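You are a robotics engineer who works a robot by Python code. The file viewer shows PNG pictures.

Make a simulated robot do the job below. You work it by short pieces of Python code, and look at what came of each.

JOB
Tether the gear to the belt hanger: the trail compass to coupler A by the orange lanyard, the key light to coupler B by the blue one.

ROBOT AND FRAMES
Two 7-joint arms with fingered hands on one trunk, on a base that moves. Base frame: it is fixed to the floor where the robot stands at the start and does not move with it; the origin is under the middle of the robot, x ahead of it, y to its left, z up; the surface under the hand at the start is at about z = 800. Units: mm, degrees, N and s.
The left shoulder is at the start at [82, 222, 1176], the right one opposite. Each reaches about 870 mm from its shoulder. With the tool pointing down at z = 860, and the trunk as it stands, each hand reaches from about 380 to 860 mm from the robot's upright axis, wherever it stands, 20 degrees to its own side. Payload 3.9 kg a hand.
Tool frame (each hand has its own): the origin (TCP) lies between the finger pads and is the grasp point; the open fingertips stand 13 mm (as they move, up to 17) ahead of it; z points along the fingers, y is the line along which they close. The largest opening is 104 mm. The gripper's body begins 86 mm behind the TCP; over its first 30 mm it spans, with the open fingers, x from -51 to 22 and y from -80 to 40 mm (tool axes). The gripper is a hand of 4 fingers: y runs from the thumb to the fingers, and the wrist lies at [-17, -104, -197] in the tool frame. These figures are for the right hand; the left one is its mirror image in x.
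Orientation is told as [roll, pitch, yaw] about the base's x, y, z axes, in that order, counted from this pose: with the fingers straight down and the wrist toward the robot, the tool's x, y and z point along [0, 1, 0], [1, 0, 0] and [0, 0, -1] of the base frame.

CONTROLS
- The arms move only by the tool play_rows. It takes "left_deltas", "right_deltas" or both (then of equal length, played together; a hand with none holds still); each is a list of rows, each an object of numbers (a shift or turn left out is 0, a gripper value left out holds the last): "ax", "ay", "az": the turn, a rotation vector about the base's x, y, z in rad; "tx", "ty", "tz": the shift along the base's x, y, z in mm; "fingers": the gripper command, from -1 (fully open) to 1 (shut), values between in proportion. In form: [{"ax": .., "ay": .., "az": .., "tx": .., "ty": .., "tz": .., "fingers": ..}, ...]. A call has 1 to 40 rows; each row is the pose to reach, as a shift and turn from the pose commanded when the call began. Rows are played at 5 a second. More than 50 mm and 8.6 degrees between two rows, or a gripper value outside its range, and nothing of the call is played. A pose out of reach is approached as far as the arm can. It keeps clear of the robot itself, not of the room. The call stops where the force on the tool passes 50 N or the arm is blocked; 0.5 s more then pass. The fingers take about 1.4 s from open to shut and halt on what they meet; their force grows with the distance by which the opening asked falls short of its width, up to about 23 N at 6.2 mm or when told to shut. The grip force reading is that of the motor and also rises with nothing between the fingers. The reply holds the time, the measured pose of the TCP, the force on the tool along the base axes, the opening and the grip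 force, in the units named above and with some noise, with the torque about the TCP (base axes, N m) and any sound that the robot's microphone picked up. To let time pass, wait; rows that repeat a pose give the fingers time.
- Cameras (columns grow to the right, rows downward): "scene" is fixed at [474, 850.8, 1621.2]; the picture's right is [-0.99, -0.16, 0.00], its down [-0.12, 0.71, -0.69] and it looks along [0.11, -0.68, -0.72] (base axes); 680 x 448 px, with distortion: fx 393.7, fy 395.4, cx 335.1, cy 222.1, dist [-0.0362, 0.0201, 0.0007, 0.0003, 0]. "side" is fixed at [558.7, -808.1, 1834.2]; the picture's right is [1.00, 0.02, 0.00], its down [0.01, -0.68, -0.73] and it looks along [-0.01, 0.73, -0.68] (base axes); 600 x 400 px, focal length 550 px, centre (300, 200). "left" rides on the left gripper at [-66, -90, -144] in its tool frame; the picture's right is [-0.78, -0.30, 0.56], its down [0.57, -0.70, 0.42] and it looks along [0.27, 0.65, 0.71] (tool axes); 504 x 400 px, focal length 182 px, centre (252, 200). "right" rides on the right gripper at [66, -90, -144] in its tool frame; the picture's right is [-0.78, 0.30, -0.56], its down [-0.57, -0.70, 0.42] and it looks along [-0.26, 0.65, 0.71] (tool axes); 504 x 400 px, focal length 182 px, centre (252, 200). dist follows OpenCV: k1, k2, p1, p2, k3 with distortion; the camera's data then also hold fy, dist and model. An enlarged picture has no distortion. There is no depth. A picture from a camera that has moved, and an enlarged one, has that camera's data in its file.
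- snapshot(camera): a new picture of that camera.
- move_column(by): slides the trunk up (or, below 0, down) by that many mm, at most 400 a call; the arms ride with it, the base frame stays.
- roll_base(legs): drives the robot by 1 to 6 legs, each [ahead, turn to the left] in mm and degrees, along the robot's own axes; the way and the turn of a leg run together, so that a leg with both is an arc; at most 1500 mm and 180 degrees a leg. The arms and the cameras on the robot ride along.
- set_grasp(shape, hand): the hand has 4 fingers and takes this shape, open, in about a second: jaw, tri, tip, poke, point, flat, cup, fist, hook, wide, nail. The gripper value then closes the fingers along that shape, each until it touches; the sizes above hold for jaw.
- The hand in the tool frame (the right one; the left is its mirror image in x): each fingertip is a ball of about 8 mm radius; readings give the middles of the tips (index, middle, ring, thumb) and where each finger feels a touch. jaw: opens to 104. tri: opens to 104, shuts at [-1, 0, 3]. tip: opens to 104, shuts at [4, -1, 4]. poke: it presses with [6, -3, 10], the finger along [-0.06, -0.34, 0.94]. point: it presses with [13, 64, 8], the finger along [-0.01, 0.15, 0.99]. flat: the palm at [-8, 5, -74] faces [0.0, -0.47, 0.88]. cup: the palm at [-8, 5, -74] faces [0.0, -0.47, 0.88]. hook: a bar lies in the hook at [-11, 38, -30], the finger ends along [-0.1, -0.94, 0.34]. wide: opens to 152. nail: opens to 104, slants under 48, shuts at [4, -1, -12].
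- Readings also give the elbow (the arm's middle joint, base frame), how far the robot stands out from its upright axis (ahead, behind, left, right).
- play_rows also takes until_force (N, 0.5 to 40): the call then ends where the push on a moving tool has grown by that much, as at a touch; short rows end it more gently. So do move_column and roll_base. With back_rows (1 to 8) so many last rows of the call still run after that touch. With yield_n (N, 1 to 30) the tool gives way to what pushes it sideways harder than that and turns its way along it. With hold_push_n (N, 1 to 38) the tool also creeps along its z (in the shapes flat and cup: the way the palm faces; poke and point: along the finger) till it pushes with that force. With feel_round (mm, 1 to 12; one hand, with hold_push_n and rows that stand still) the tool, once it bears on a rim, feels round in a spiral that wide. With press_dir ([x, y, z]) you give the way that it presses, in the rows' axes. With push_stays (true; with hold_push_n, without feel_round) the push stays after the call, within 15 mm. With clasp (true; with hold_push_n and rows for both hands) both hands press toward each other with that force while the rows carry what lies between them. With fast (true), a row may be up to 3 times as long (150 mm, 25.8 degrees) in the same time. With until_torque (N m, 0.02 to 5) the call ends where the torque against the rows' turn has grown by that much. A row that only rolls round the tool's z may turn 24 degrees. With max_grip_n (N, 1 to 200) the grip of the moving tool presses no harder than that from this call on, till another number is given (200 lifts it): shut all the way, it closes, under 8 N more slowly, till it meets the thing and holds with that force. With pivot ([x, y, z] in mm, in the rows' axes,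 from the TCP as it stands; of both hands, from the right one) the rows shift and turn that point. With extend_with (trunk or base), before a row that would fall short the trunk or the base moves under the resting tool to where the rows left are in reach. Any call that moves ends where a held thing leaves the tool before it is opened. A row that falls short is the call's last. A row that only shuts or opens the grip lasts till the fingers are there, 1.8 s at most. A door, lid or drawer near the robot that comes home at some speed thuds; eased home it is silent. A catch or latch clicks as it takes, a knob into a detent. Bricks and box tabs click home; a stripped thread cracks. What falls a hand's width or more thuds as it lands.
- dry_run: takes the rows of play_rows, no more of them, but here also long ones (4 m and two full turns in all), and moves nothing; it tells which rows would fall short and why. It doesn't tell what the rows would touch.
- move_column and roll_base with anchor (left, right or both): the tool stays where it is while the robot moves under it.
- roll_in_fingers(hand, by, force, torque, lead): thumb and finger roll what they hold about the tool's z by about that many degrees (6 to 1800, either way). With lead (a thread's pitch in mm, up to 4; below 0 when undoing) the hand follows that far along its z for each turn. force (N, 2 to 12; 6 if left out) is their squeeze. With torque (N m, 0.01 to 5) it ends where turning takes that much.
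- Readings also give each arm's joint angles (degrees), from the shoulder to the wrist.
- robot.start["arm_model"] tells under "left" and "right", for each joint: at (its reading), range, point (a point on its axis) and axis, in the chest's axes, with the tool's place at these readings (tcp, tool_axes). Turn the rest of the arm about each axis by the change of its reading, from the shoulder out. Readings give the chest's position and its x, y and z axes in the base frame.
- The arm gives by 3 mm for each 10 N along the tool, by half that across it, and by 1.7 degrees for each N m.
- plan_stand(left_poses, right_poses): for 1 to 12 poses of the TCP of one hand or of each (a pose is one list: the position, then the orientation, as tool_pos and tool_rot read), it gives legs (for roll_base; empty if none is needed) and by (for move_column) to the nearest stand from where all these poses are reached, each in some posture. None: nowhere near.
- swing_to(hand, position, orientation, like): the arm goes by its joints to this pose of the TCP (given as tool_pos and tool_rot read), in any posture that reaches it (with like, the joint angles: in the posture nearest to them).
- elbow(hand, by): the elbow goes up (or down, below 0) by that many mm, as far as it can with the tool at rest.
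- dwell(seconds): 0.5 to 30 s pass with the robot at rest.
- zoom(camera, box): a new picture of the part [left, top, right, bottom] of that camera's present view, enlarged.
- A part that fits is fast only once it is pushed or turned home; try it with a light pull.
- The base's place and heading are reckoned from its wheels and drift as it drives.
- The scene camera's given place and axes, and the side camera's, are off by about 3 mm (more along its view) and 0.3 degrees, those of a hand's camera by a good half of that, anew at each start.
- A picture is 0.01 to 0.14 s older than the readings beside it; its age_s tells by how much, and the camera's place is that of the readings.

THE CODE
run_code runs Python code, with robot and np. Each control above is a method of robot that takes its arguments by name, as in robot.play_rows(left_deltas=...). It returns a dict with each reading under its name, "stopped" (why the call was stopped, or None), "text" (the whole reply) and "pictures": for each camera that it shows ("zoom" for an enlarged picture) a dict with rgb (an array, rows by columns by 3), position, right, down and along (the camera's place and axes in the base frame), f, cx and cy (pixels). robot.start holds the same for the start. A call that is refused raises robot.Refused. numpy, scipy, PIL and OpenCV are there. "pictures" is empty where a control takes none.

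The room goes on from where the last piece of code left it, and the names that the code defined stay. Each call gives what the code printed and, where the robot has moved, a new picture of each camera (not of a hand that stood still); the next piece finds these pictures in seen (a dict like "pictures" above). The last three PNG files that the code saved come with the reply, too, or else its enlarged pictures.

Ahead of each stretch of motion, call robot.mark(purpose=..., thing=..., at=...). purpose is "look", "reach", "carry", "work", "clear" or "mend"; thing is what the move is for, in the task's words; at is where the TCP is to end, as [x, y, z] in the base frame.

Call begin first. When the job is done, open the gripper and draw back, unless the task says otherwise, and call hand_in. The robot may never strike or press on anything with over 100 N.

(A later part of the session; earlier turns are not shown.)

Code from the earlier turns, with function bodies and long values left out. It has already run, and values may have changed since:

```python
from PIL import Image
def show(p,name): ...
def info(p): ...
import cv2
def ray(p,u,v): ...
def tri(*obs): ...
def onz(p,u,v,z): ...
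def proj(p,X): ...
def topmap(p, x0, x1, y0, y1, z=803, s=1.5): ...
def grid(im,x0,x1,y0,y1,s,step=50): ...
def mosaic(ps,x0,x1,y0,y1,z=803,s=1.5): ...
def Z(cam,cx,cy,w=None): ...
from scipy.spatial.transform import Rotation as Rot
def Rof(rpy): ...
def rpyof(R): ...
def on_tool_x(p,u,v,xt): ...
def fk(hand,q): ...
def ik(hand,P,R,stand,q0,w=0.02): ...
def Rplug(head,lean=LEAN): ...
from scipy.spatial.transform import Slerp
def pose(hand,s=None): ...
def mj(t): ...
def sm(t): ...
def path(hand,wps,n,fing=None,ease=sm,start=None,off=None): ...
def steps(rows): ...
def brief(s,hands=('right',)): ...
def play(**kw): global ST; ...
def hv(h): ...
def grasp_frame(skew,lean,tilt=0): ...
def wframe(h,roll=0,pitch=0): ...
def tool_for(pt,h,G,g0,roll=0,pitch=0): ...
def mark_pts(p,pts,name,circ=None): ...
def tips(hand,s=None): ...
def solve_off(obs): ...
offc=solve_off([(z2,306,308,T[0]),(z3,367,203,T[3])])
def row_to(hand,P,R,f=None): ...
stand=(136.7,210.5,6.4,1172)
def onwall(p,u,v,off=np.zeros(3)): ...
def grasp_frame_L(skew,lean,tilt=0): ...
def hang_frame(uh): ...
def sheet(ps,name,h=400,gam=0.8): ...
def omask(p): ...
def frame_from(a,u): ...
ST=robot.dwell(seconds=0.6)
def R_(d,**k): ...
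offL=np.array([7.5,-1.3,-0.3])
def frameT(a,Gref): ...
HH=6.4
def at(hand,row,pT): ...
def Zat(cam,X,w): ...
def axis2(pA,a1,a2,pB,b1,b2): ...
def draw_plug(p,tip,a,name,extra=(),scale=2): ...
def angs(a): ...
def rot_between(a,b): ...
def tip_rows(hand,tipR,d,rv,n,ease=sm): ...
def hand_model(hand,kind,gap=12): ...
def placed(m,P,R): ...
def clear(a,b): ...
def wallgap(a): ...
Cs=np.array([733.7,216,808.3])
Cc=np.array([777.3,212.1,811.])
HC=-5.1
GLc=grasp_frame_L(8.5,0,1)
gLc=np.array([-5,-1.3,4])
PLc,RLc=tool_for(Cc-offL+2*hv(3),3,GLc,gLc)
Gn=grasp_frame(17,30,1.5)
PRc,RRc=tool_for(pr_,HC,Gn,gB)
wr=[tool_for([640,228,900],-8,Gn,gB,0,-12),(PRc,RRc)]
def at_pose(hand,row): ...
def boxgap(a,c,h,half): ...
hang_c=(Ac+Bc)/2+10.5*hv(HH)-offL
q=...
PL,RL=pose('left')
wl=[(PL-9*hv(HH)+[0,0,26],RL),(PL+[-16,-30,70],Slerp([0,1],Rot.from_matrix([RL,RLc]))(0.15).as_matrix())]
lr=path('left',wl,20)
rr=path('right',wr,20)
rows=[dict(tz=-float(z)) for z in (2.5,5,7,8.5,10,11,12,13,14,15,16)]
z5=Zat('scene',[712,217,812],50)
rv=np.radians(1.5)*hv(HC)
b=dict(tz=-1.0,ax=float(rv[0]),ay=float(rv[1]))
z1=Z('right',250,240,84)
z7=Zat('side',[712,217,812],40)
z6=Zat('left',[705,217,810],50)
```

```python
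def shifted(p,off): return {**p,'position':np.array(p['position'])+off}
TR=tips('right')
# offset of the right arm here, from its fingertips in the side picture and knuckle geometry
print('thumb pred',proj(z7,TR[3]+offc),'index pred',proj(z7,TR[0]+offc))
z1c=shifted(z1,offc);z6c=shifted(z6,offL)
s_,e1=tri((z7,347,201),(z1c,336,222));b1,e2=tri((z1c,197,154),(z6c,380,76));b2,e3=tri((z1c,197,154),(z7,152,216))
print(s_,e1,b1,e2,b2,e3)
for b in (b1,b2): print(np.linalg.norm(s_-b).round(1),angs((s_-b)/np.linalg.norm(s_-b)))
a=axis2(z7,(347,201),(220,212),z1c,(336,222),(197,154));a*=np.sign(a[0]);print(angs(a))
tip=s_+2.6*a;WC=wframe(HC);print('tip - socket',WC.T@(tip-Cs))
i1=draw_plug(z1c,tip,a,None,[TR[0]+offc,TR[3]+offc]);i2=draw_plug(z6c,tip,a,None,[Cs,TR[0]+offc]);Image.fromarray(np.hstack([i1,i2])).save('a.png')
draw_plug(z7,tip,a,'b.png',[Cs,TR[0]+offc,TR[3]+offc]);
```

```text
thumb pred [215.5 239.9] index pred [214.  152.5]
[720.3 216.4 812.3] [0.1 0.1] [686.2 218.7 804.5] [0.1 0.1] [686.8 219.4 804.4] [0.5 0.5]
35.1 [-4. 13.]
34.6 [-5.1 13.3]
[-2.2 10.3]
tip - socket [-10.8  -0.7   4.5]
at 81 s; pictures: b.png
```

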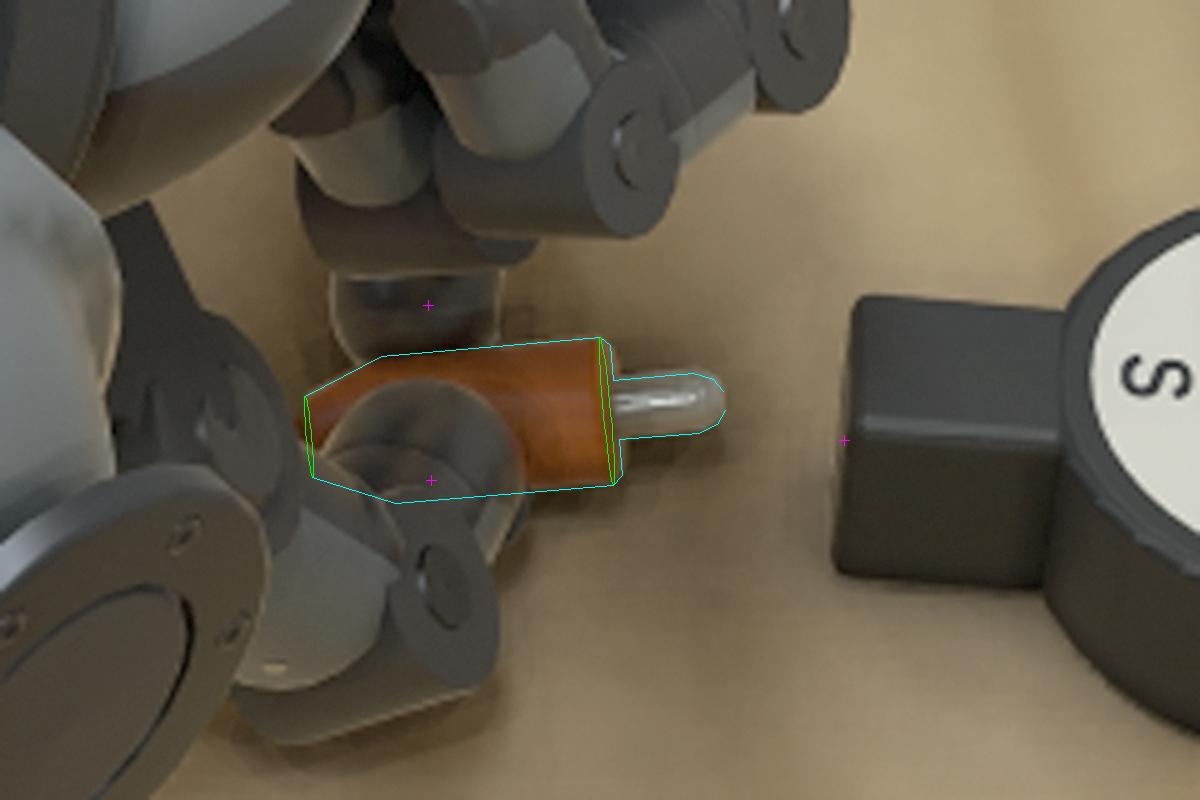

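```python
a=np.array([np.cos(np.radians(12))*np.cos(np.radians(-3.5)),np.cos(np.radians(12))*np.sin(np.radians(-3.5)),np.sin(np.radians(12))])
PR,RR=pose('right');aR=RR.T@a;tipR=RR.T@(tip-offc-PR);GR=frameT(aR,Gn);print(aR.round(2),tipR)
for roll in (0,6):
    Pf,Rf=tool_for(Cs-offc+9.5*hv(HC),HC,GR,tipR,roll)
    A_=placed(hand_model('right','nail',6),Pf,Rf)
    for h,ll in ((-5,0),(-2,0),(3,0),(3,-3)):
        Pl,Rl=tool_for(Cc-offL+2.5*hv(h),h,grasp_frame_L(8.5,ll,1),gLc)
        B_=placed(hand_model('left','tip',52),Pl,Rl);print(roll,h,ll,clear(A_,B_),'wall',wallgap(B_),'reach',np.linalg.norm(Pl+Rl@[17,-104,-197]-[193,440,1175]).round(0))
PLc,RLc=tool_for(Cc-offL+2.5*hv(-1),-1,GLc,gLc)
PL,RL=pose('left')
Rm=Slerp([0,1],Rot.from_matrix([RL,RLc]))([0.4,0.9]).as_matrix()
wl=[([730,360,930],Rm[0]),([762,250,905],Rm[1]),(PLc+[0,0,36],RLc)]
lr=path('left',wl,20,fing=(0.45,-0.42));print(steps(lr))
A_=placed(hand_model('right','nail',6),PR,RR)
for k in range(0,20,2):
    B_=placed(hand_model('left','tip',52*(1-lr[k]['fingers'])),*at_pose('left',lr[k]))
    print(k,clear(A_,B_)[0],'hanger',boxgap(B_,hang_c,HH,np.array([10.5,65,33])),'wall',wallgap(B_))
print(robot.dry_run(left_deltas=lr+[row_to('left',PLc,RLc)])['text'])
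```

```text
[-0.9  0.3  0.3] [-18.4   2.4  -1.3]
0 -5 0 (np.float64(4.9), array([738., 239., 893.]), array([770., 251., 900.])) wall 9.4 reach 629.0
0 -2 0 (np.float64(3.0), array([738., 239., 893.]), array([768., 251., 900.])) wall 14.9 reach 624.0
0 3 0 (np.float64(-0.0), array([738., 239., 893.]), array([765., 251., 900.])) wall 24.2 reach 615.0
0 3 -3 (np.float64(4.3), array([738., 239., 893.]), array([770., 251., 900.])) wall 13.8 reach 624.0
6 -5 0 (np.float64(9.4), array([738., 230., 895.]), array([770., 251., 900.])) wall 9.4 reach 629.0
6 -2 0 (np.float64(7.7), array([738., 230., 895.]), array([768., 251., 900.])) wall 14.9 reach 624.0
6 3 0 (np.float64(4.9), array([738., 230., 895.]), array([765., 251., 900.])) wall 24.2 reach 615.0
6 3 -3 (np.float64(8.8), array([738., 230., 895.]), array([770., 251., 900.])) wall 13.8 reach 624.0
(np.float64(22.9), np.float64(3.6))
0 134.1 hanger 44.8 wall 103.8
2 125.7 hanger 48.5 wall 101.3
4 109.4 hanger 53.8 wall 96.3
6 84.3 hanger 57.2 wall 88.8
8 53.3 hanger 55.0 wall 79.2
10 31.8 hanger 64.6 wall 67.9
12 41.0 hanger 84.3 wall 49.4
14 45.5 hanger 96.7 wall 32.5
16 37.6 hanger 103.8 wall 22.6
18 37.0 hanger 107.5 wall 17.4
every row is in reach
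left fingertips at the last pose, as now bent (base frame): [[772.0, 192.0, 812.0], [789.0, 219.0, 861.0], [807.0, 225.0, 869.0], [776.0, 236.0, 812.0]]
at 81 s; pictures: scene, side
```

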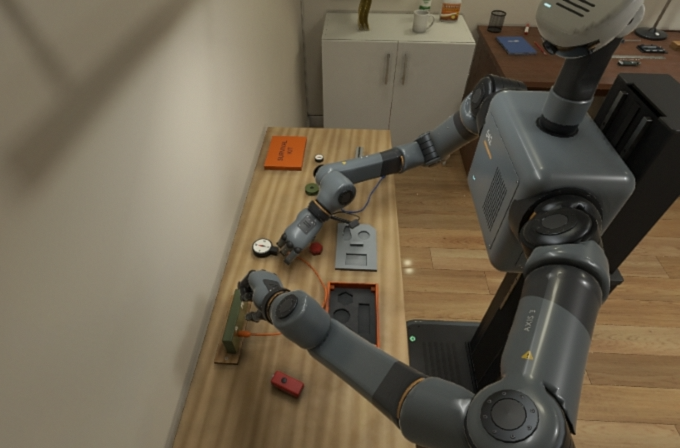

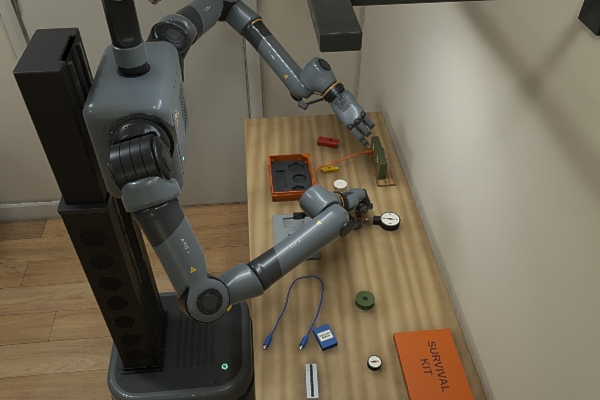

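```python
robot.mark(purpose='reach',thing='trail compass',at=[float(v) for v in PLc])
play(left_deltas=lr);brief(ST,('left','right'));TL=tips('left');print(TL)
z6=Zat('left',Cc-offL+[-15,0,10],150);z7=Zat('side',[755,215,835],70)
mark_pts(z6,[Cs-offL,np.array([777.3,212.1,819])-offL,np.array([790.2,211,818.9])-offL,np.array([764.2,213.3,818.9])-offL],'a.png',[(TL[0],8),(TL[3],8)]);mark_pts(z7,[],'b.png',[(TL[0]+offL,8),(TL[3]+offL,8)])
```

```text
t 85.0 stopped: None
left pos [777.3, 214.7, 851.1] rot [0.0, -1.2, -82.4] F [-0.2, 0.0, 0.8] M [0.04, -0.01, 0.0] gap 74.0 grip 0.0
   tips [[-10.8, 44.3, 4.5], [10.3, -3.3, -45.4], [30.3, -7.4, -54.1], [0.6, -46.2, 3.1]] q [94.9, 18.4, -134.6, 48.6, 14.0, 45.5, 83.8] elbow [491.2, 451.8, 1193.0]
right pos [699.3, 223.3, 803.3] rot [-28.6, -11.3, 70.7] F [1.7, -0.2, 6.9] M [-0.02, 0.05, 0.02] gap 4.5 grip 9.3
   tips [[7.8, 6.7, -11.8], [-10.6, -3.6, -57.1], [-30.0, -4.0, -63.4], [-0.9, -14.0, -13.2]] q [13.6, 32.5, -26.6, 101.6, -140.1, 42.3, 139.8] elbow [342.3, -133.8, 936.8]
  > right_touch: [[4.7, 3.0, -8.0], -, -, [1.2, -8.3, -7.8]]
  > left joints allow a turn about the tool's z of: [10.0, -80.0]
[[772.5 169.3 847.5]
 [786.9 220.3 896.4]
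 [806.2 227.2 905. ]
 [771.8 260.5 847. ]]
at 85 s; pictures: scene, left, side, a.png, b.png
```

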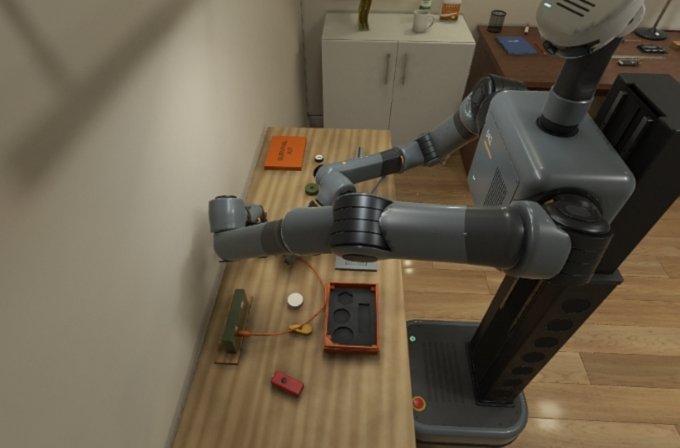

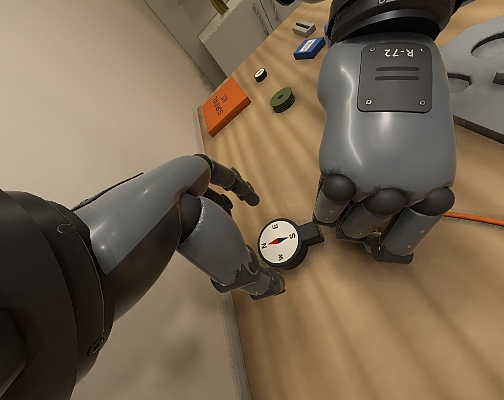

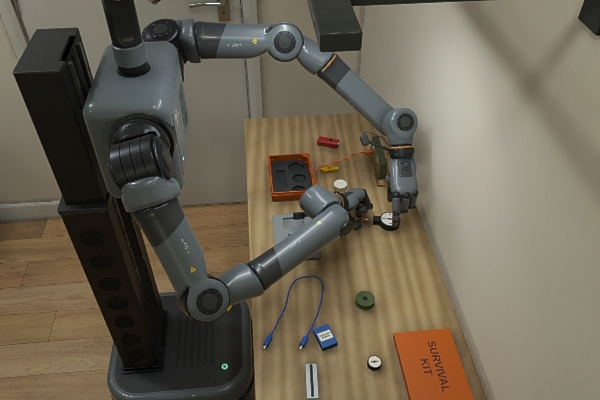

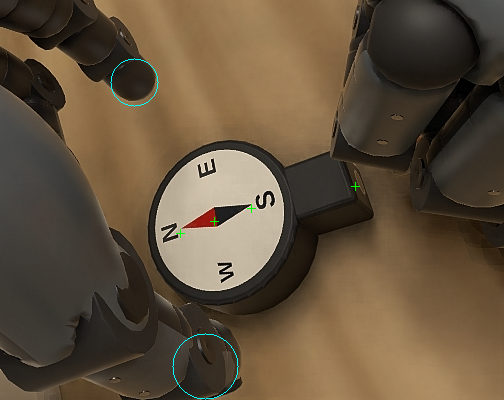

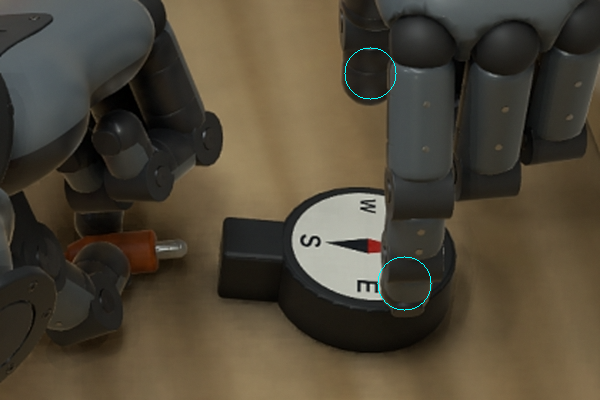

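```python
rows=[dict(tz=-float(z),tx=0.3,ty=-0.3,fingers=f) for z,f in ((4,-0.42),(10,-0.42),(16,-0.42),(22,-0.38),(27,-0.33),(30.5,-0.28),(32.5,-0.24),(33,-0.2))]
play(left_deltas=rows,until_force=4);brief(ST,('left',));print(tips('left'))
z6=Zat('left',Cc-offL+[-15,0,10],130);z7=Zat('side',[755,215,825],60);TL=tips('left')
mark_pts(z6,[Cs-offL,np.array([777.3,212.1,819])-offL,np.array([790.2,211,818.9])-offL,np.array([764.2,213.3,818.9])-offL],'a.png',[(TL[0],8),(TL[3],8)]);mark_pts(z7,[],'b.png',[(TL[0]+offL,8),(TL[3]+offL,8)])
```

```text
t 87.3 stopped: None
left pos [778.3, 213.3, 818.6] rot [0.0, -1.3, -82.4] F [-1.3, -0.4, 0.2] M [0.03, 0.03, -0.02] gap 64.5 grip 0.0
   tips [[-10.1, 37.2, 3.9], [10.7, -4.3, -44.7], [30.3, -7.4, -54.1], [0.0, -39.4, 3.3]] q [86.7, 16.4, -127.1, 40.1, 3.5, 46.7, 86.4] elbow [489.0, 453.1, 1148.8]
  > right_touch: [[4.7, 3.1, -7.9], -, -, [1.1, -8.3, -7.6]]
  > left joints allow a turn about the tool's z of: [10.0, -60.0]
[[773.2 175.  815.5]
 [788.2 220.  863.2]
 [807.2 225.9 872.5]
 [773.1 252.3 814.4]]
at 87 s; pictures: scene, left, side, a.png, b.png
```

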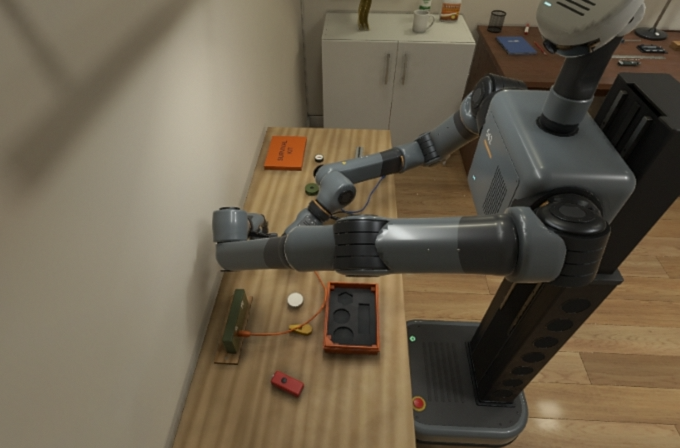

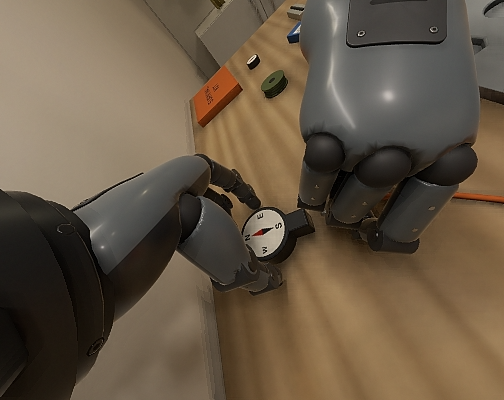

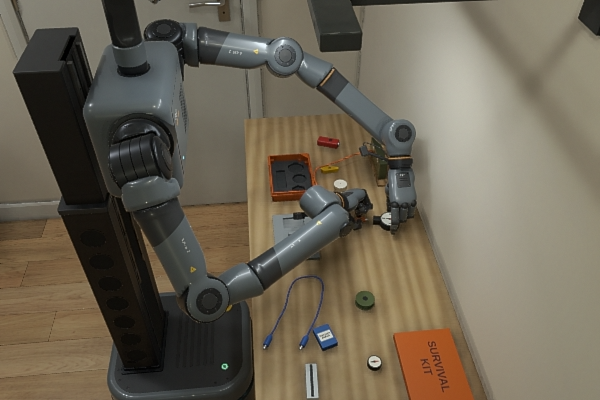

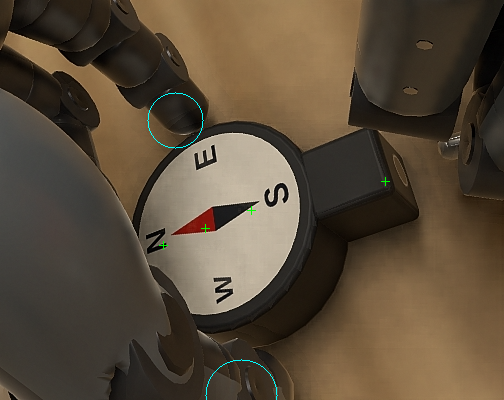

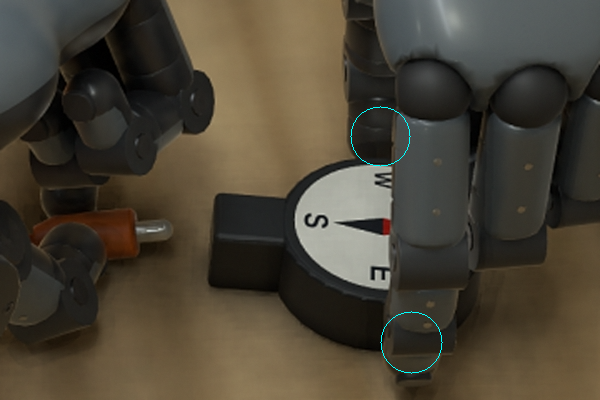

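```python
rows=[dict(tz=-1.5,tx=-1.0,ty=-0.3,fingers=-0.15),dict(tz=-3,tx=-2,ty=-0.6,fingers=-0.08),dict(tz=-3,tx=-2,ty=-0.6,fingers=0.0),dict(tz=-3,tx=-2,ty=-0.6,fingers=1),dict(tz=-3,tx=-2,ty=-0.6,fingers=1)]
play(left_deltas=rows,max_grip_n=16);brief(ST,('left','right'));TL=tips('left');print(TL)
z6=Zat('left',Cs-offL+[0,0,10],100);z7=Zat('side',[745,215,815],50)
mark_pts(z6,[Cs-offL,np.array([777.3,212.1,819])-offL,np.array([790.2,211,818.9])-offL,np.array([764.2,213.3,818.9])-offL],'a.png',[(TL[0],8),(TL[3],8)]);mark_pts(z7,[Cs,[777.3,212.1,819],[764.2,213.3,818.9],[734.4,223.1,818.6],[732.9,208.4,818.3],[732.7,208,799.5]],'b.png',[(TL[0]+offL,8),(TL[3]+offL,8)])
```

```text
t 89.1 stopped: None
left pos [777.2, 213.0, 815.4] rot [0.0, -1.3, -82.4] F [0.9, -0.1, 0.4] M [-0.03, -0.02, -0.03] gap 45.6 grip 15.7
   tips [[-8.8, 28.1, 4.1], [10.6, -3.3, -54.0], [30.1, -7.1, -62.1], [3.0, -33.9, 3.1]] q [86.5, 16.6, -127.0, 40.8, 3.3, 46.1, 86.2] elbow [492.3, 452.6, 1150.5]
right pos [699.5, 223.1, 803.2] rot [-28.5, -11.2, 70.7] F [0.1, -0.2, 5.4] M [-0.03, 0.08, 0.03] gap 4.6 grip 8.7
   tips [[7.8, 6.7, -11.8], [-10.6, -3.6, -57.1], [-30.0, -4.0, -63.4], [-0.1, -13.6, -13.0]] q [13.5, 32.4, -26.6, 101.4, -140.1, 42.2, 139.6] elbow [344.6, -131.5, 934.9]
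  > left_touch: [[-9.3, 24.5, 4.2], -, -, [1.2, -28.2, 2.1]]
  > right_touch: [[4.2, 3.4, -7.3], -, -, [1.0, -7.7, -8.2]]
  > left joints allow a turn about the tool's z of: [10.0, -60.0]
[[772.2 183.9 811.9]
 [787.1 218.9 869.3]
 [805.9 225.4 877.3]
 [775.7 246.9 811.5]]
at 89 s; pictures: scene, left, side, a.png, b.png
```

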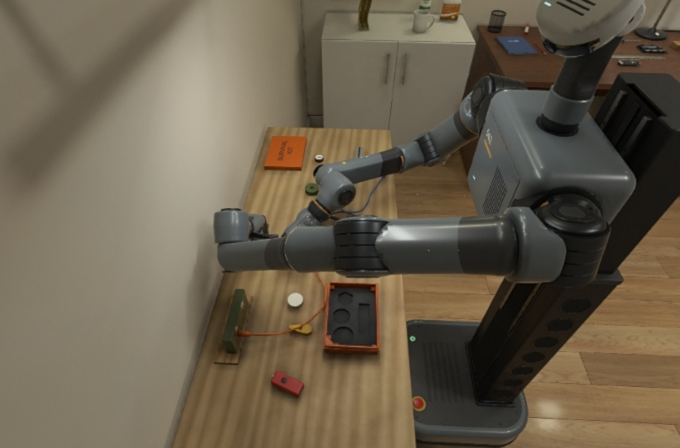

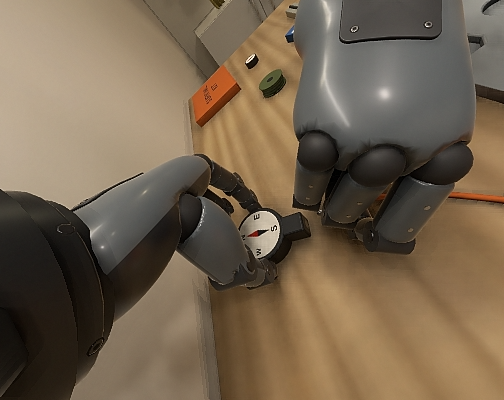

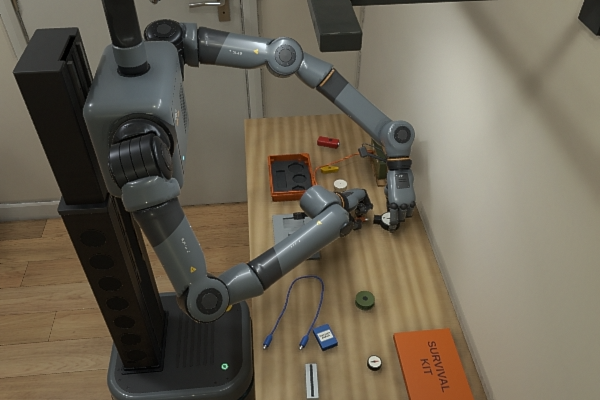

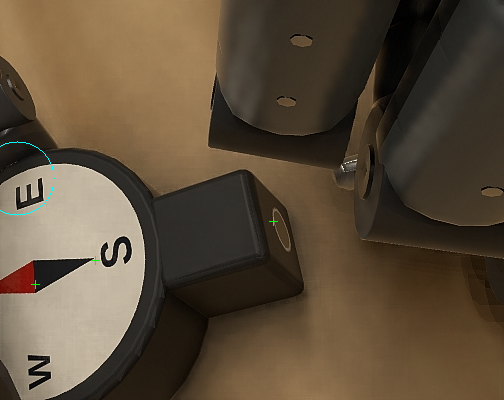

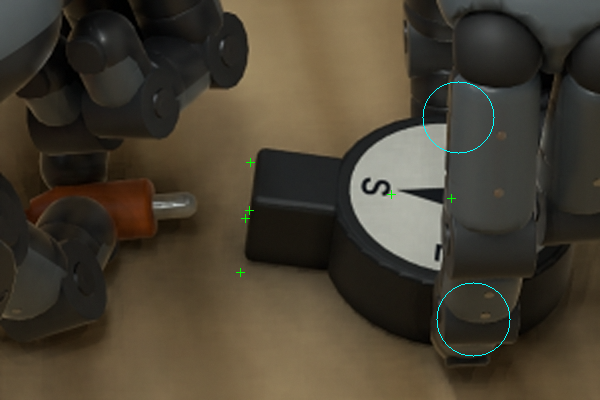

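```python
z6=Zat('left',Cs-offL+[-4,3,2],50);z7=Zat('side',[738,217,812],36);z1=Z('right',262,245,60)
for p,n in ((z6,'a.png'),(z7,'b.png'),(z1,'c.png')):
    Image.fromarray(cv2.resize((255*(p['rgb']/255.)**0.65).astype(np.uint8),None,fx=2,fy=2,interpolation=cv2.INTER_CUBIC)).save(n)
```

```text
at 89 s; pictures: a.png, b.png, c.png
```

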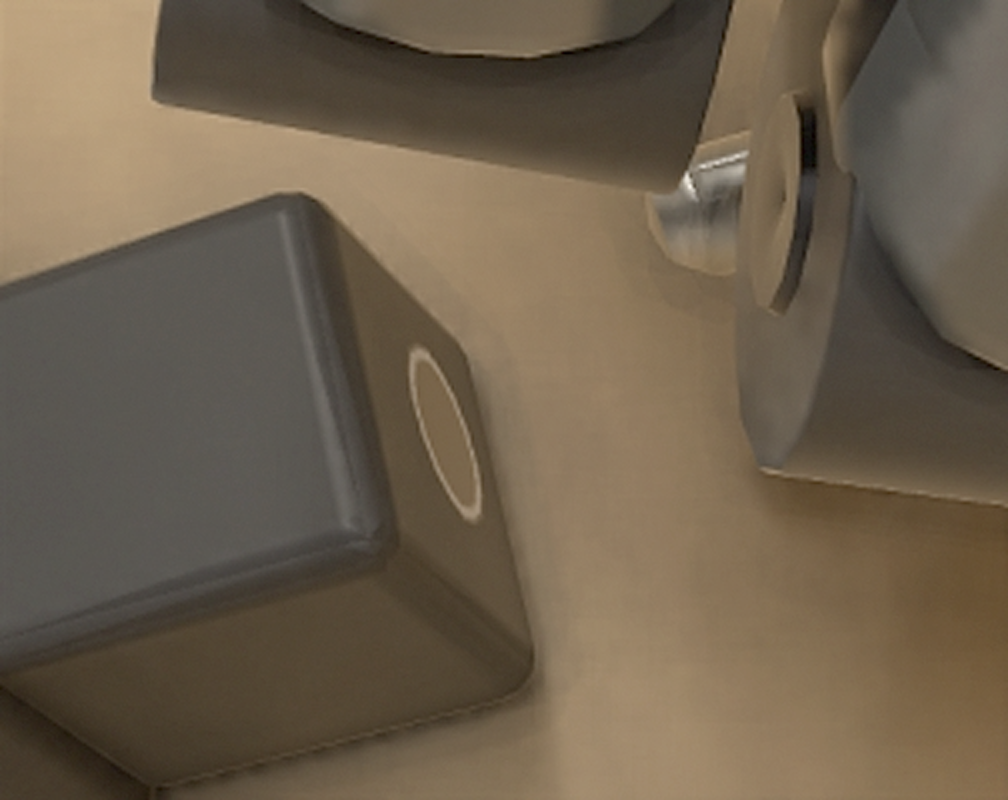

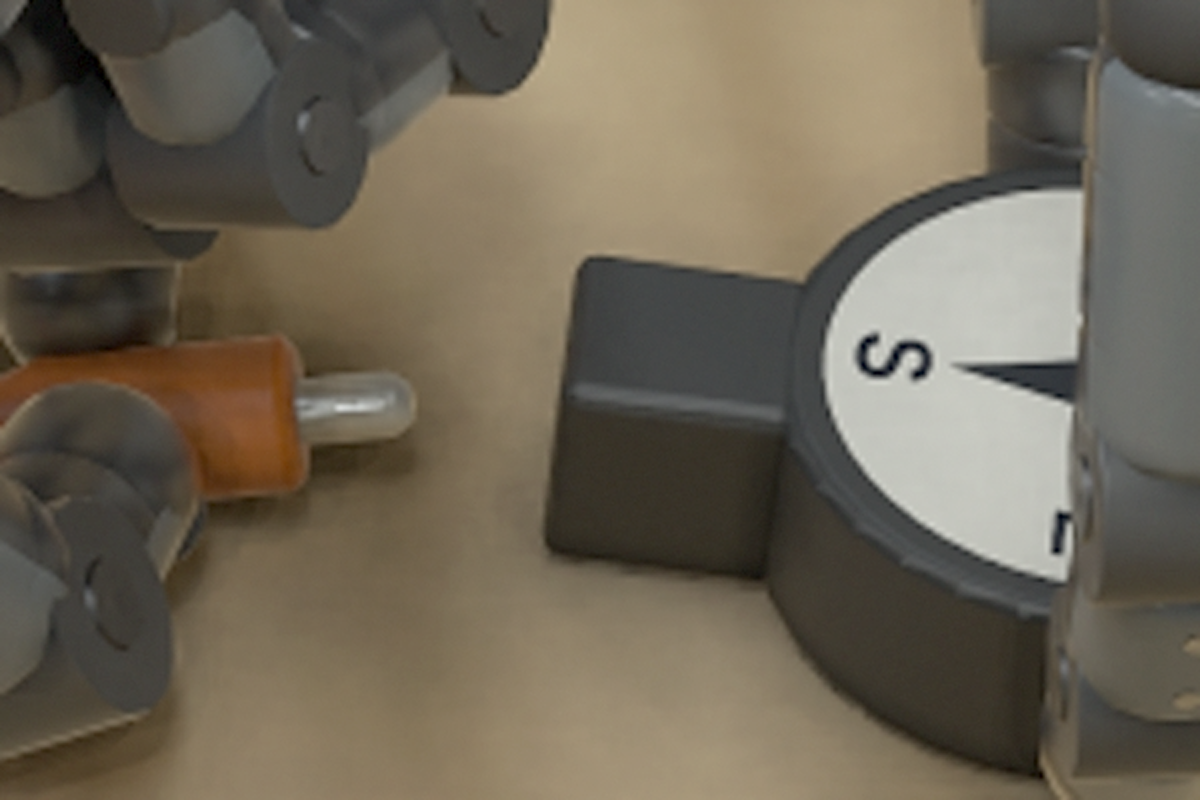

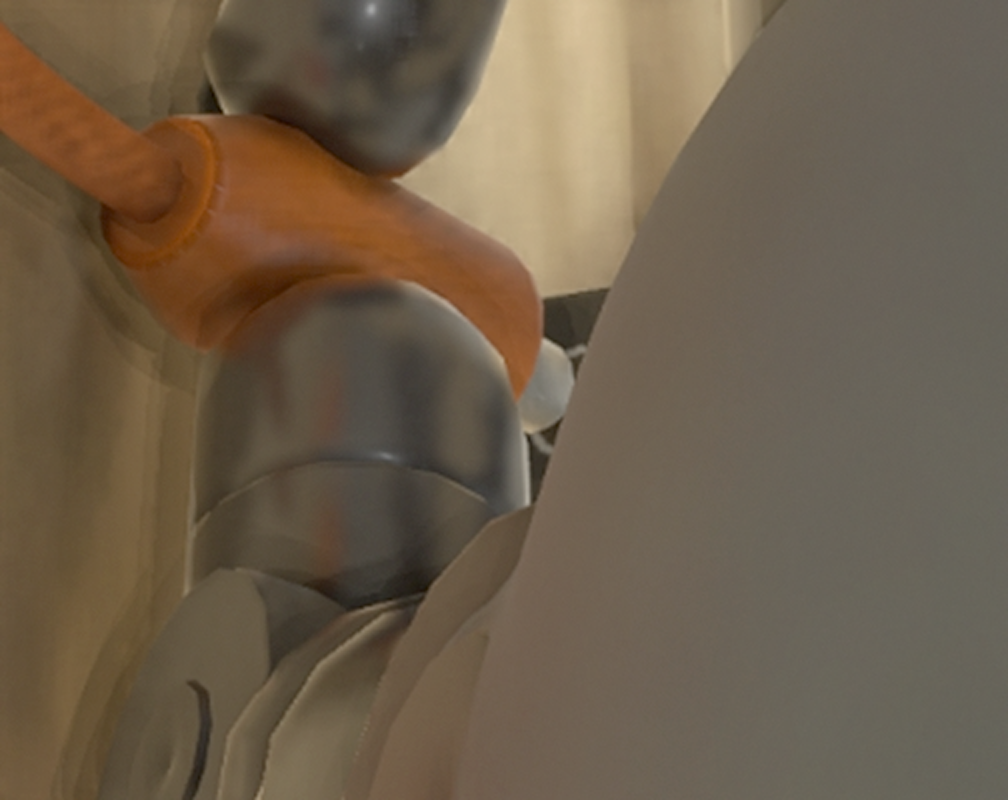

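```python
h2=lambda u,v:((u+0.5)/2-0.5,(v+0.5)/2-0.5)
z6c=shifted(z6,offL);z1c=shifted(z1,offc)
T_,e1=tri((z6c,*h2(712,208)),(z7,*h2(382,406)));S_,e2=tri((z6c,*h2(445.5,434)),(z7,*h2(564,405)));T2,e3=tri((z1c,*h2(528,384)),(z7,*h2(382,406)))
print('pin',T_,e1,T2,e3,'socket',S_,e2)
for p,u1,u2,z in ((z7,(570,392),(780,412),818.5),(z7,(550,553),(760,577),799.4),(z7,(595,257),(800,281),818.5),(z6c,(280,195),(0,290),818.5),(z6c,(505,697),(155,787),799.4)):
    d=onz(p,*h2(*u2),z)-onz(p,*h2(*u1),z);print('heading',np.degrees(np.arctan2(d[1],d[0])).round(1))
a=axis2(z7,h2(382,406),h2(170,421),z1c,h2(528,384),h2(162,190));a*=np.sign(a[0]);print('plug',angs(a))
print(proj(z1c,S_+(T2-T_))*2)
```

```text
pin [719.2 216.  812.2] [0.9 0.9] [720.1 216.  811.7] [0.4 0.4] socket [734.1 218.8 809.5] [1.4 1.4]
heading -6.8
heading -8.3
heading -8.6
heading -9.2
heading -9.7
plug [-4.2 10.9]
[579.3 401.1]
at 89 s; pictures: none, as the robot has not moved
```

```python
HC=-8.6;Cs=np.array([734.8,218.8,809.2]);tip=T2+2.6*a
rv=(Rot.from_rotvec(np.radians(5)*hv(HC))*Rot.from_rotvec(rot_between(a,hv(HC)))).as_rotvec()
d=Cs-3.5*hv(HC)-tip;print(d)
rows=tip_rows('right',tip-offc,d,rv,7)
for k,q in enumerate(rows):q['tz']+=2.7*min(1,(k+1)/2)
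robot.mark(purpose='carry',thing='orange lanyard to trail compass',at=[float(v) for v in pose('right')[0]+d+13*hv(HC)])
play(right_deltas=rows);brief(ST,('right','left'));print(tips('right'))
z6=Zat('left',Cs-offL+[-4,3,2],50);z7=Zat('side',[730,217,812],36);z1=Z('right',262,245,60)
z6c=shifted(z6,offL);z1c=shifted(z1,offc)
draw_plug(z6c,Cs-3.5*hv(HC),hv(HC),'a.png',[Cs]);draw_plug(z7,Cs-3.5*hv(HC),hv(HC),'b.png',[Cs]);draw_plug(z1c,Cs-3.5*hv(HC),hv(HC),'c.png',[Cs]);
```

```text
[ 8.7  3.5 -3. ]
t 90.9 stopped: None
right pos [706.8, 229.0, 804.0] rot [-15.9, -13.4, 64.1] F [-0.6, -0.5, 0.6] M [0.06, -0.01, 0.02] gap 4.0 grip 3.7
   tips [[7.8, 6.7, -11.8], [-11.0, -3.7, -54.7], [-30.1, -5.3, -61.3], [0.9, -13.5, -11.8]] q [16.0, 29.6, -23.9, 95.6, -131.7, 46.1, 142.1] elbow [355.3, -115.1, 932.3]
left pos [777.5, 213.0, 815.3] rot [0.0, -1.2, -82.4] F [-1.0, -0.3, -0.1] M [-0.04, 0.02, 0.01] gap 45.6 grip 16.2
   tips [[-8.8, 28.1, 4.1], [10.7, -3.7, -57.7], [30.5, -4.9, -64.5], [0.6, -34.8, 3.5]] q [86.6, 16.6, -127.0, 40.8, 3.3, 46.1, 86.2] elbow [489.3, 453.7, 1149.2]
  > left_touch: [[-8.7, 23.8, 4.1], -, -, [0.2, -29.4, 3.5]]
  > right_touch: [[7.8, 2.9, -8.2], -, -, [2.7, -8.9, -7.8]]
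  > right joints allow a turn about the tool's z of: [20.0, -130.0]
[[699.1 237.6 814.5]
 [695.6 216.1 857.2]
 [708.7 205.  868.1]
 [696.3 216.7 811.7]]
at 91 s; pictures: scene, right, side, a.png, b.png, c.png
```

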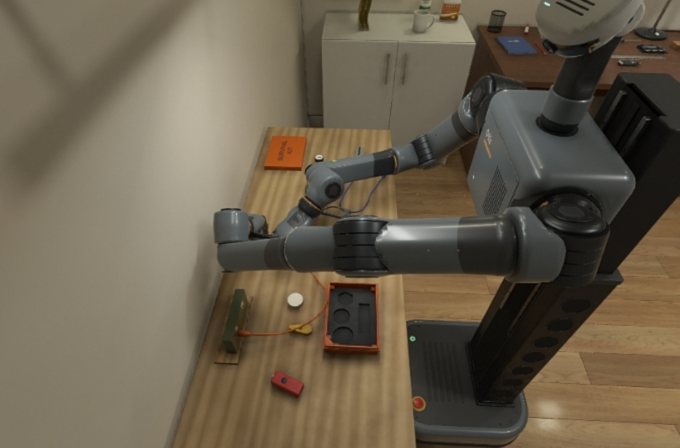

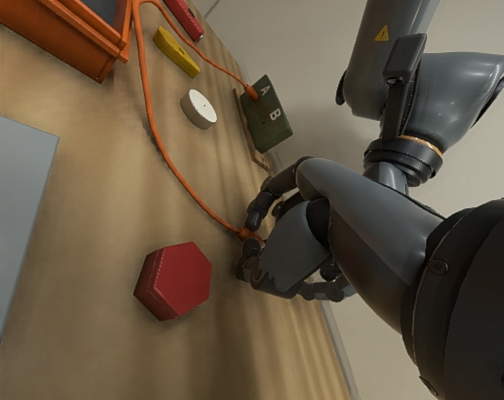

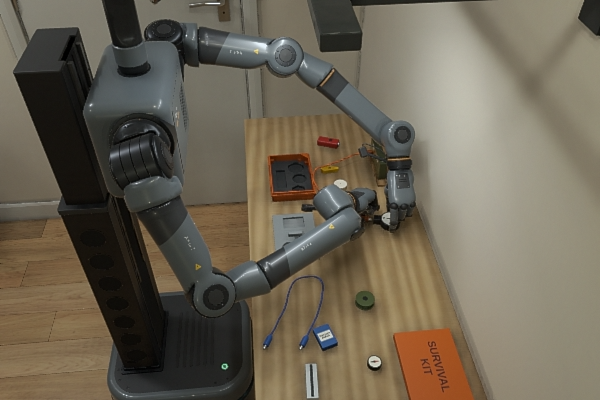

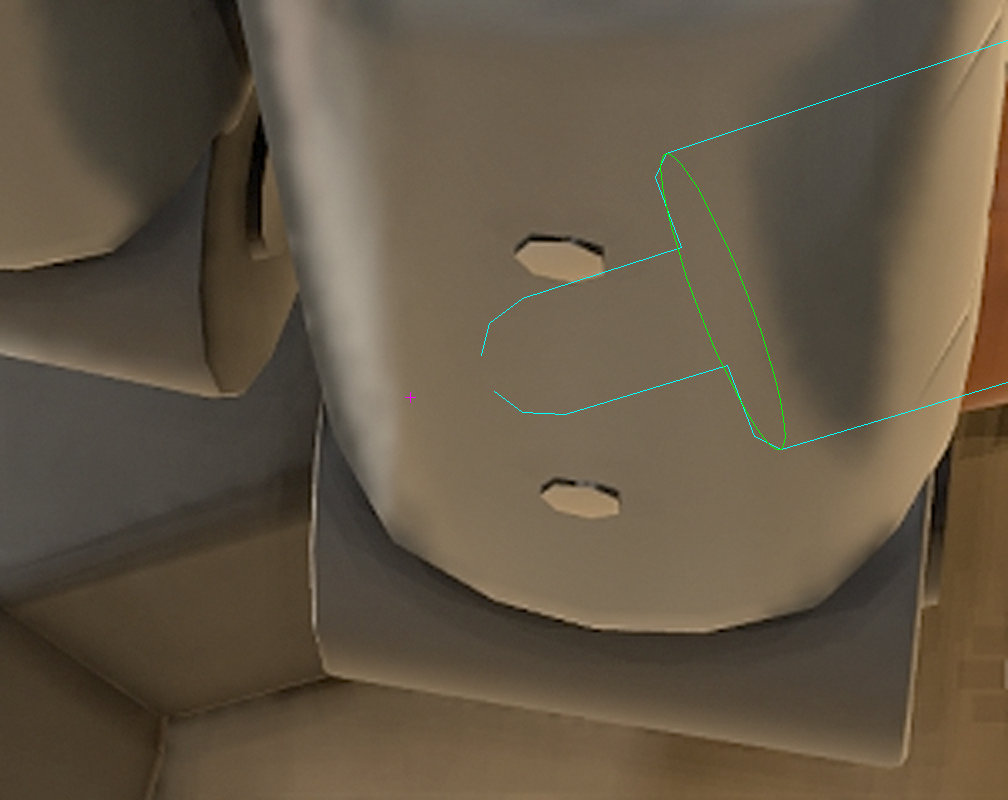

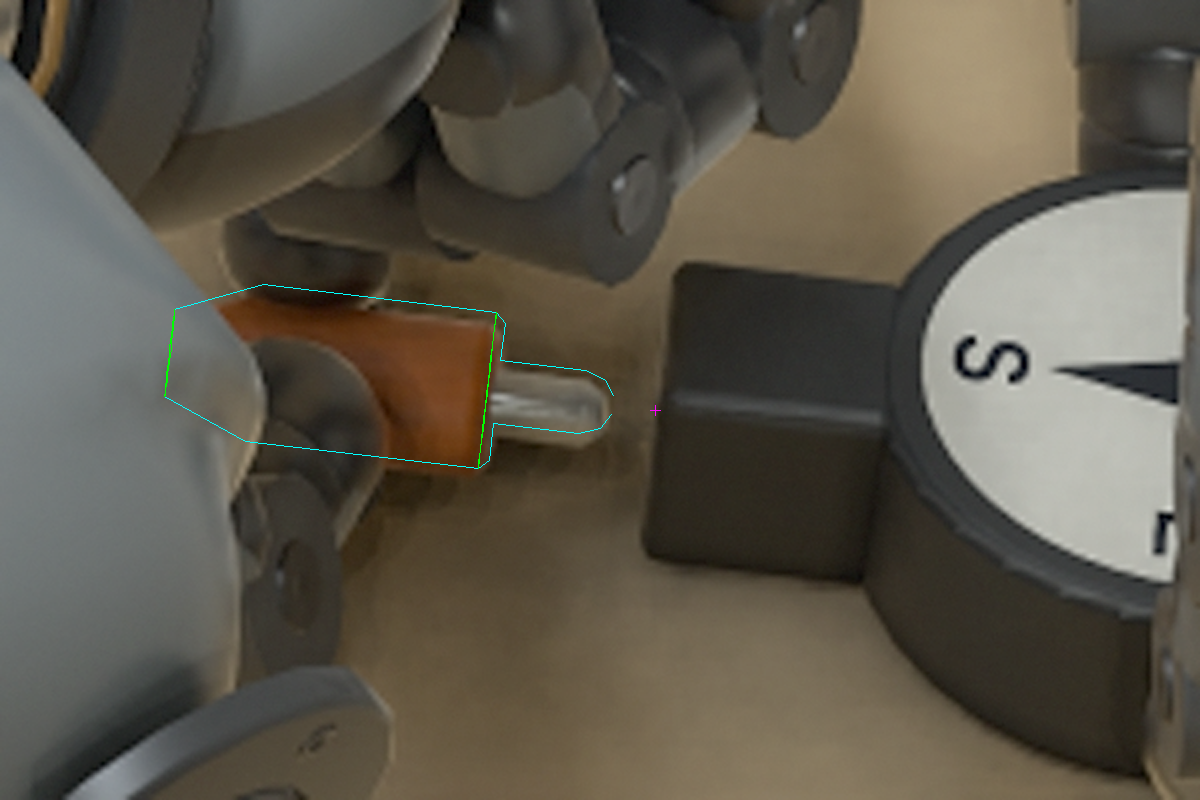

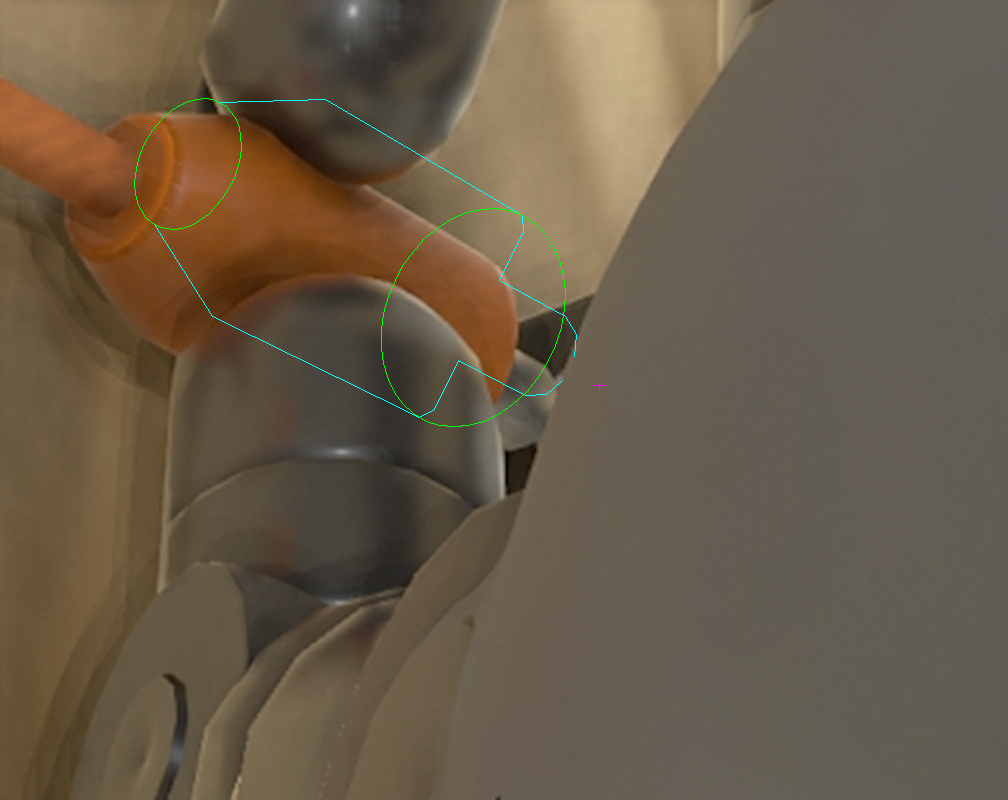

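```python
WC=wframe(HC)
for sg in (1,-1):
    print(sg,[(proj(z1c,Cs+sg*8.3*WC[:,1]+[0,0,z-809.2])*2).round(0) for z in (799.3,804,809,814,819)])
print('side face corners',[(proj(z7,Cs+sg*8.3*WC[:,1]+[0,0,z-809.2])*2).round(0) for sg,z in ((1,819),(-1,819),(-1,799.3))])
TR=tips('right');print('balls in right cam',proj(z1,TR[0])*2,proj(z1,TR[3])*2,'side',proj(z7,TR[0]+offc)*2,proj(z7,TR[3]+offc)*2)
print(tri((z1c,*h2(512,398)),(z7,*h2(575,411))))
a=axis2(z7,h2(575,411),h2(300,381),z1c,h2(512,398),h2(122,185));a*=np.sign(a[0]);print(angs(a))
z6b=Zat('left',Cs-offL+[-22,3,2],60);draw_plug(shifted(z6b,offL),Cs-3.5*hv(HC),hv(HC),'a.png',[Cs]);
```

```text
1 [array([455., 309.]), array([515., 286.]), array([580., 261.]), array([647., 236.]), array([716., 210.])]
-1 [array([479., 561.]), array([543., 539.]), array([613., 516.]), array([684., 492.]), array([757., 468.])]
side face corners [array([672., 255.]), array([658., 395.]), array([636., 565.])]
balls in right cam [357.6   6.3] [347.5 373.5] side [314.9 226.6] [295.  429.7]
(array([728.1, 218.4, 807.8]), array([1.1, 1.1]))
[-18.5  10.2]
at 91 s; pictures: a.png
```

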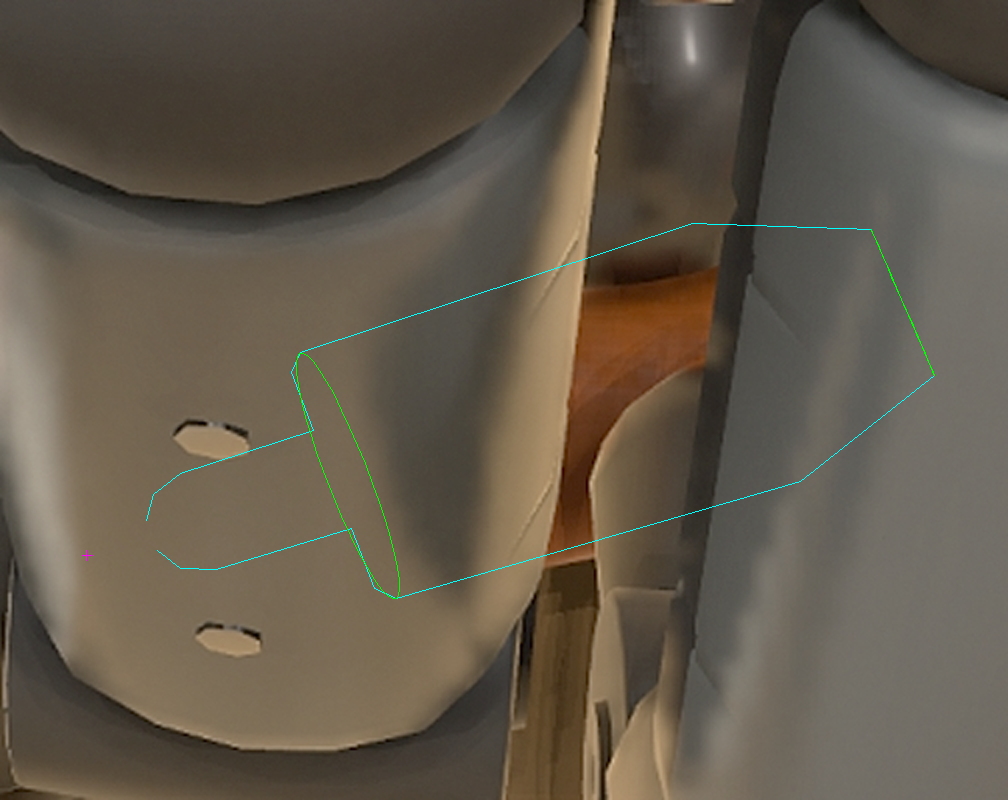

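```python
tip=Cs-3.5*hv(HC)+[0,-0.3,-0.9]
rv=np.radians(2)*WC[:,1]+np.radians(1.5)*np.array([0,0,1.])
rows=tip_rows('right',tip-offc,2.5*hv(HC)+[0,0.3,0.9],rv,3,ease=lambda t:t)
last=rows[-1]
for s in np.arange(1.5,16.6,1.5):
    q=dict(last);q['tx']+=float(s*hv(HC)[0]);q['ty']+=float(s*hv(HC)[1]);rows.append(q)
robot.mark(purpose='work',thing='orange lanyard into trail compass',at=[float(v) for v in pose('right')[0]+14*hv(HC)])
play(right_deltas=rows,until_force=9,max_grip_n=16);brief(ST,('right','left'));print(tips('right'))
z7=Zat('side',[735,217,812],40);z1=Z('right',262,245,70)
draw_plug(z7,Cs+9.5*hv(HC),hv(HC),'b.png',[Cs]);Image.fromarray(z1['rgb']).save('c.png')
```

```text
t 94.2 stopped: stopped in row 14 (right hand): the force on the tool changed by as much as was asked; the commanded pose now lies on the row's line, as far along as the tool got
right pos [717.4, 226.1, 805.0] rot [-14.0, -12.9, 65.0] F [-2.0, 0.5, 0.5] M [-0.04, 0.0, 0.01] gap 2.6 grip 15.7
   tips [[7.2, 5.9, -12.5], [-11.3, -3.3, -56.9], [-29.9, -4.5, -64.1], [-0.6, -13.3, -11.9]] q [18.6, 29.5, -23.6, 91.6, -127.0, 47.4, 138.7] elbow [370.0, -112.2, 939.8]
left pos [779.7, 212.7, 816.6] rot [0.4, -1.3, -82.1] F [2.2, -0.6, 0.3] M [0.0, -0.01, 0.0] gap 45.6 grip 16.1
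   tips [[-9.3, 28.8, 4.5], [10.7, -3.7, -57.7], [29.8, -4.4, -63.8], [0.1, -33.5, 3.2]] q [86.4, 16.2, -127.0, 39.8, 3.5, 46.3, 86.1] elbow [489.1, 452.8, 1149.8]
  > left_touch: [[-8.6, 24.5, 4.0], -, -, [-0.4, -27.8, 3.1]]
  > right_touch: [[3.3, 2.5, -6.0], -, -, [2.6, -9.9, -4.9]]
  > right joints allow a turn about the tool's z of: [30.0, -120.0]
  > stopped in row 14 (right hand): the force on the tool changed by as much as was asked; the commanded pose now lies on the row's line, as far along as the tool got
[[709.8 233.4 816.4]
 [708.  212.6 860.7]
 [721.2 202.4 871.7]
 [708.7 213.  813.4]]
at 94 s; pictures: scene, right, left, side, b.png, c.png
```

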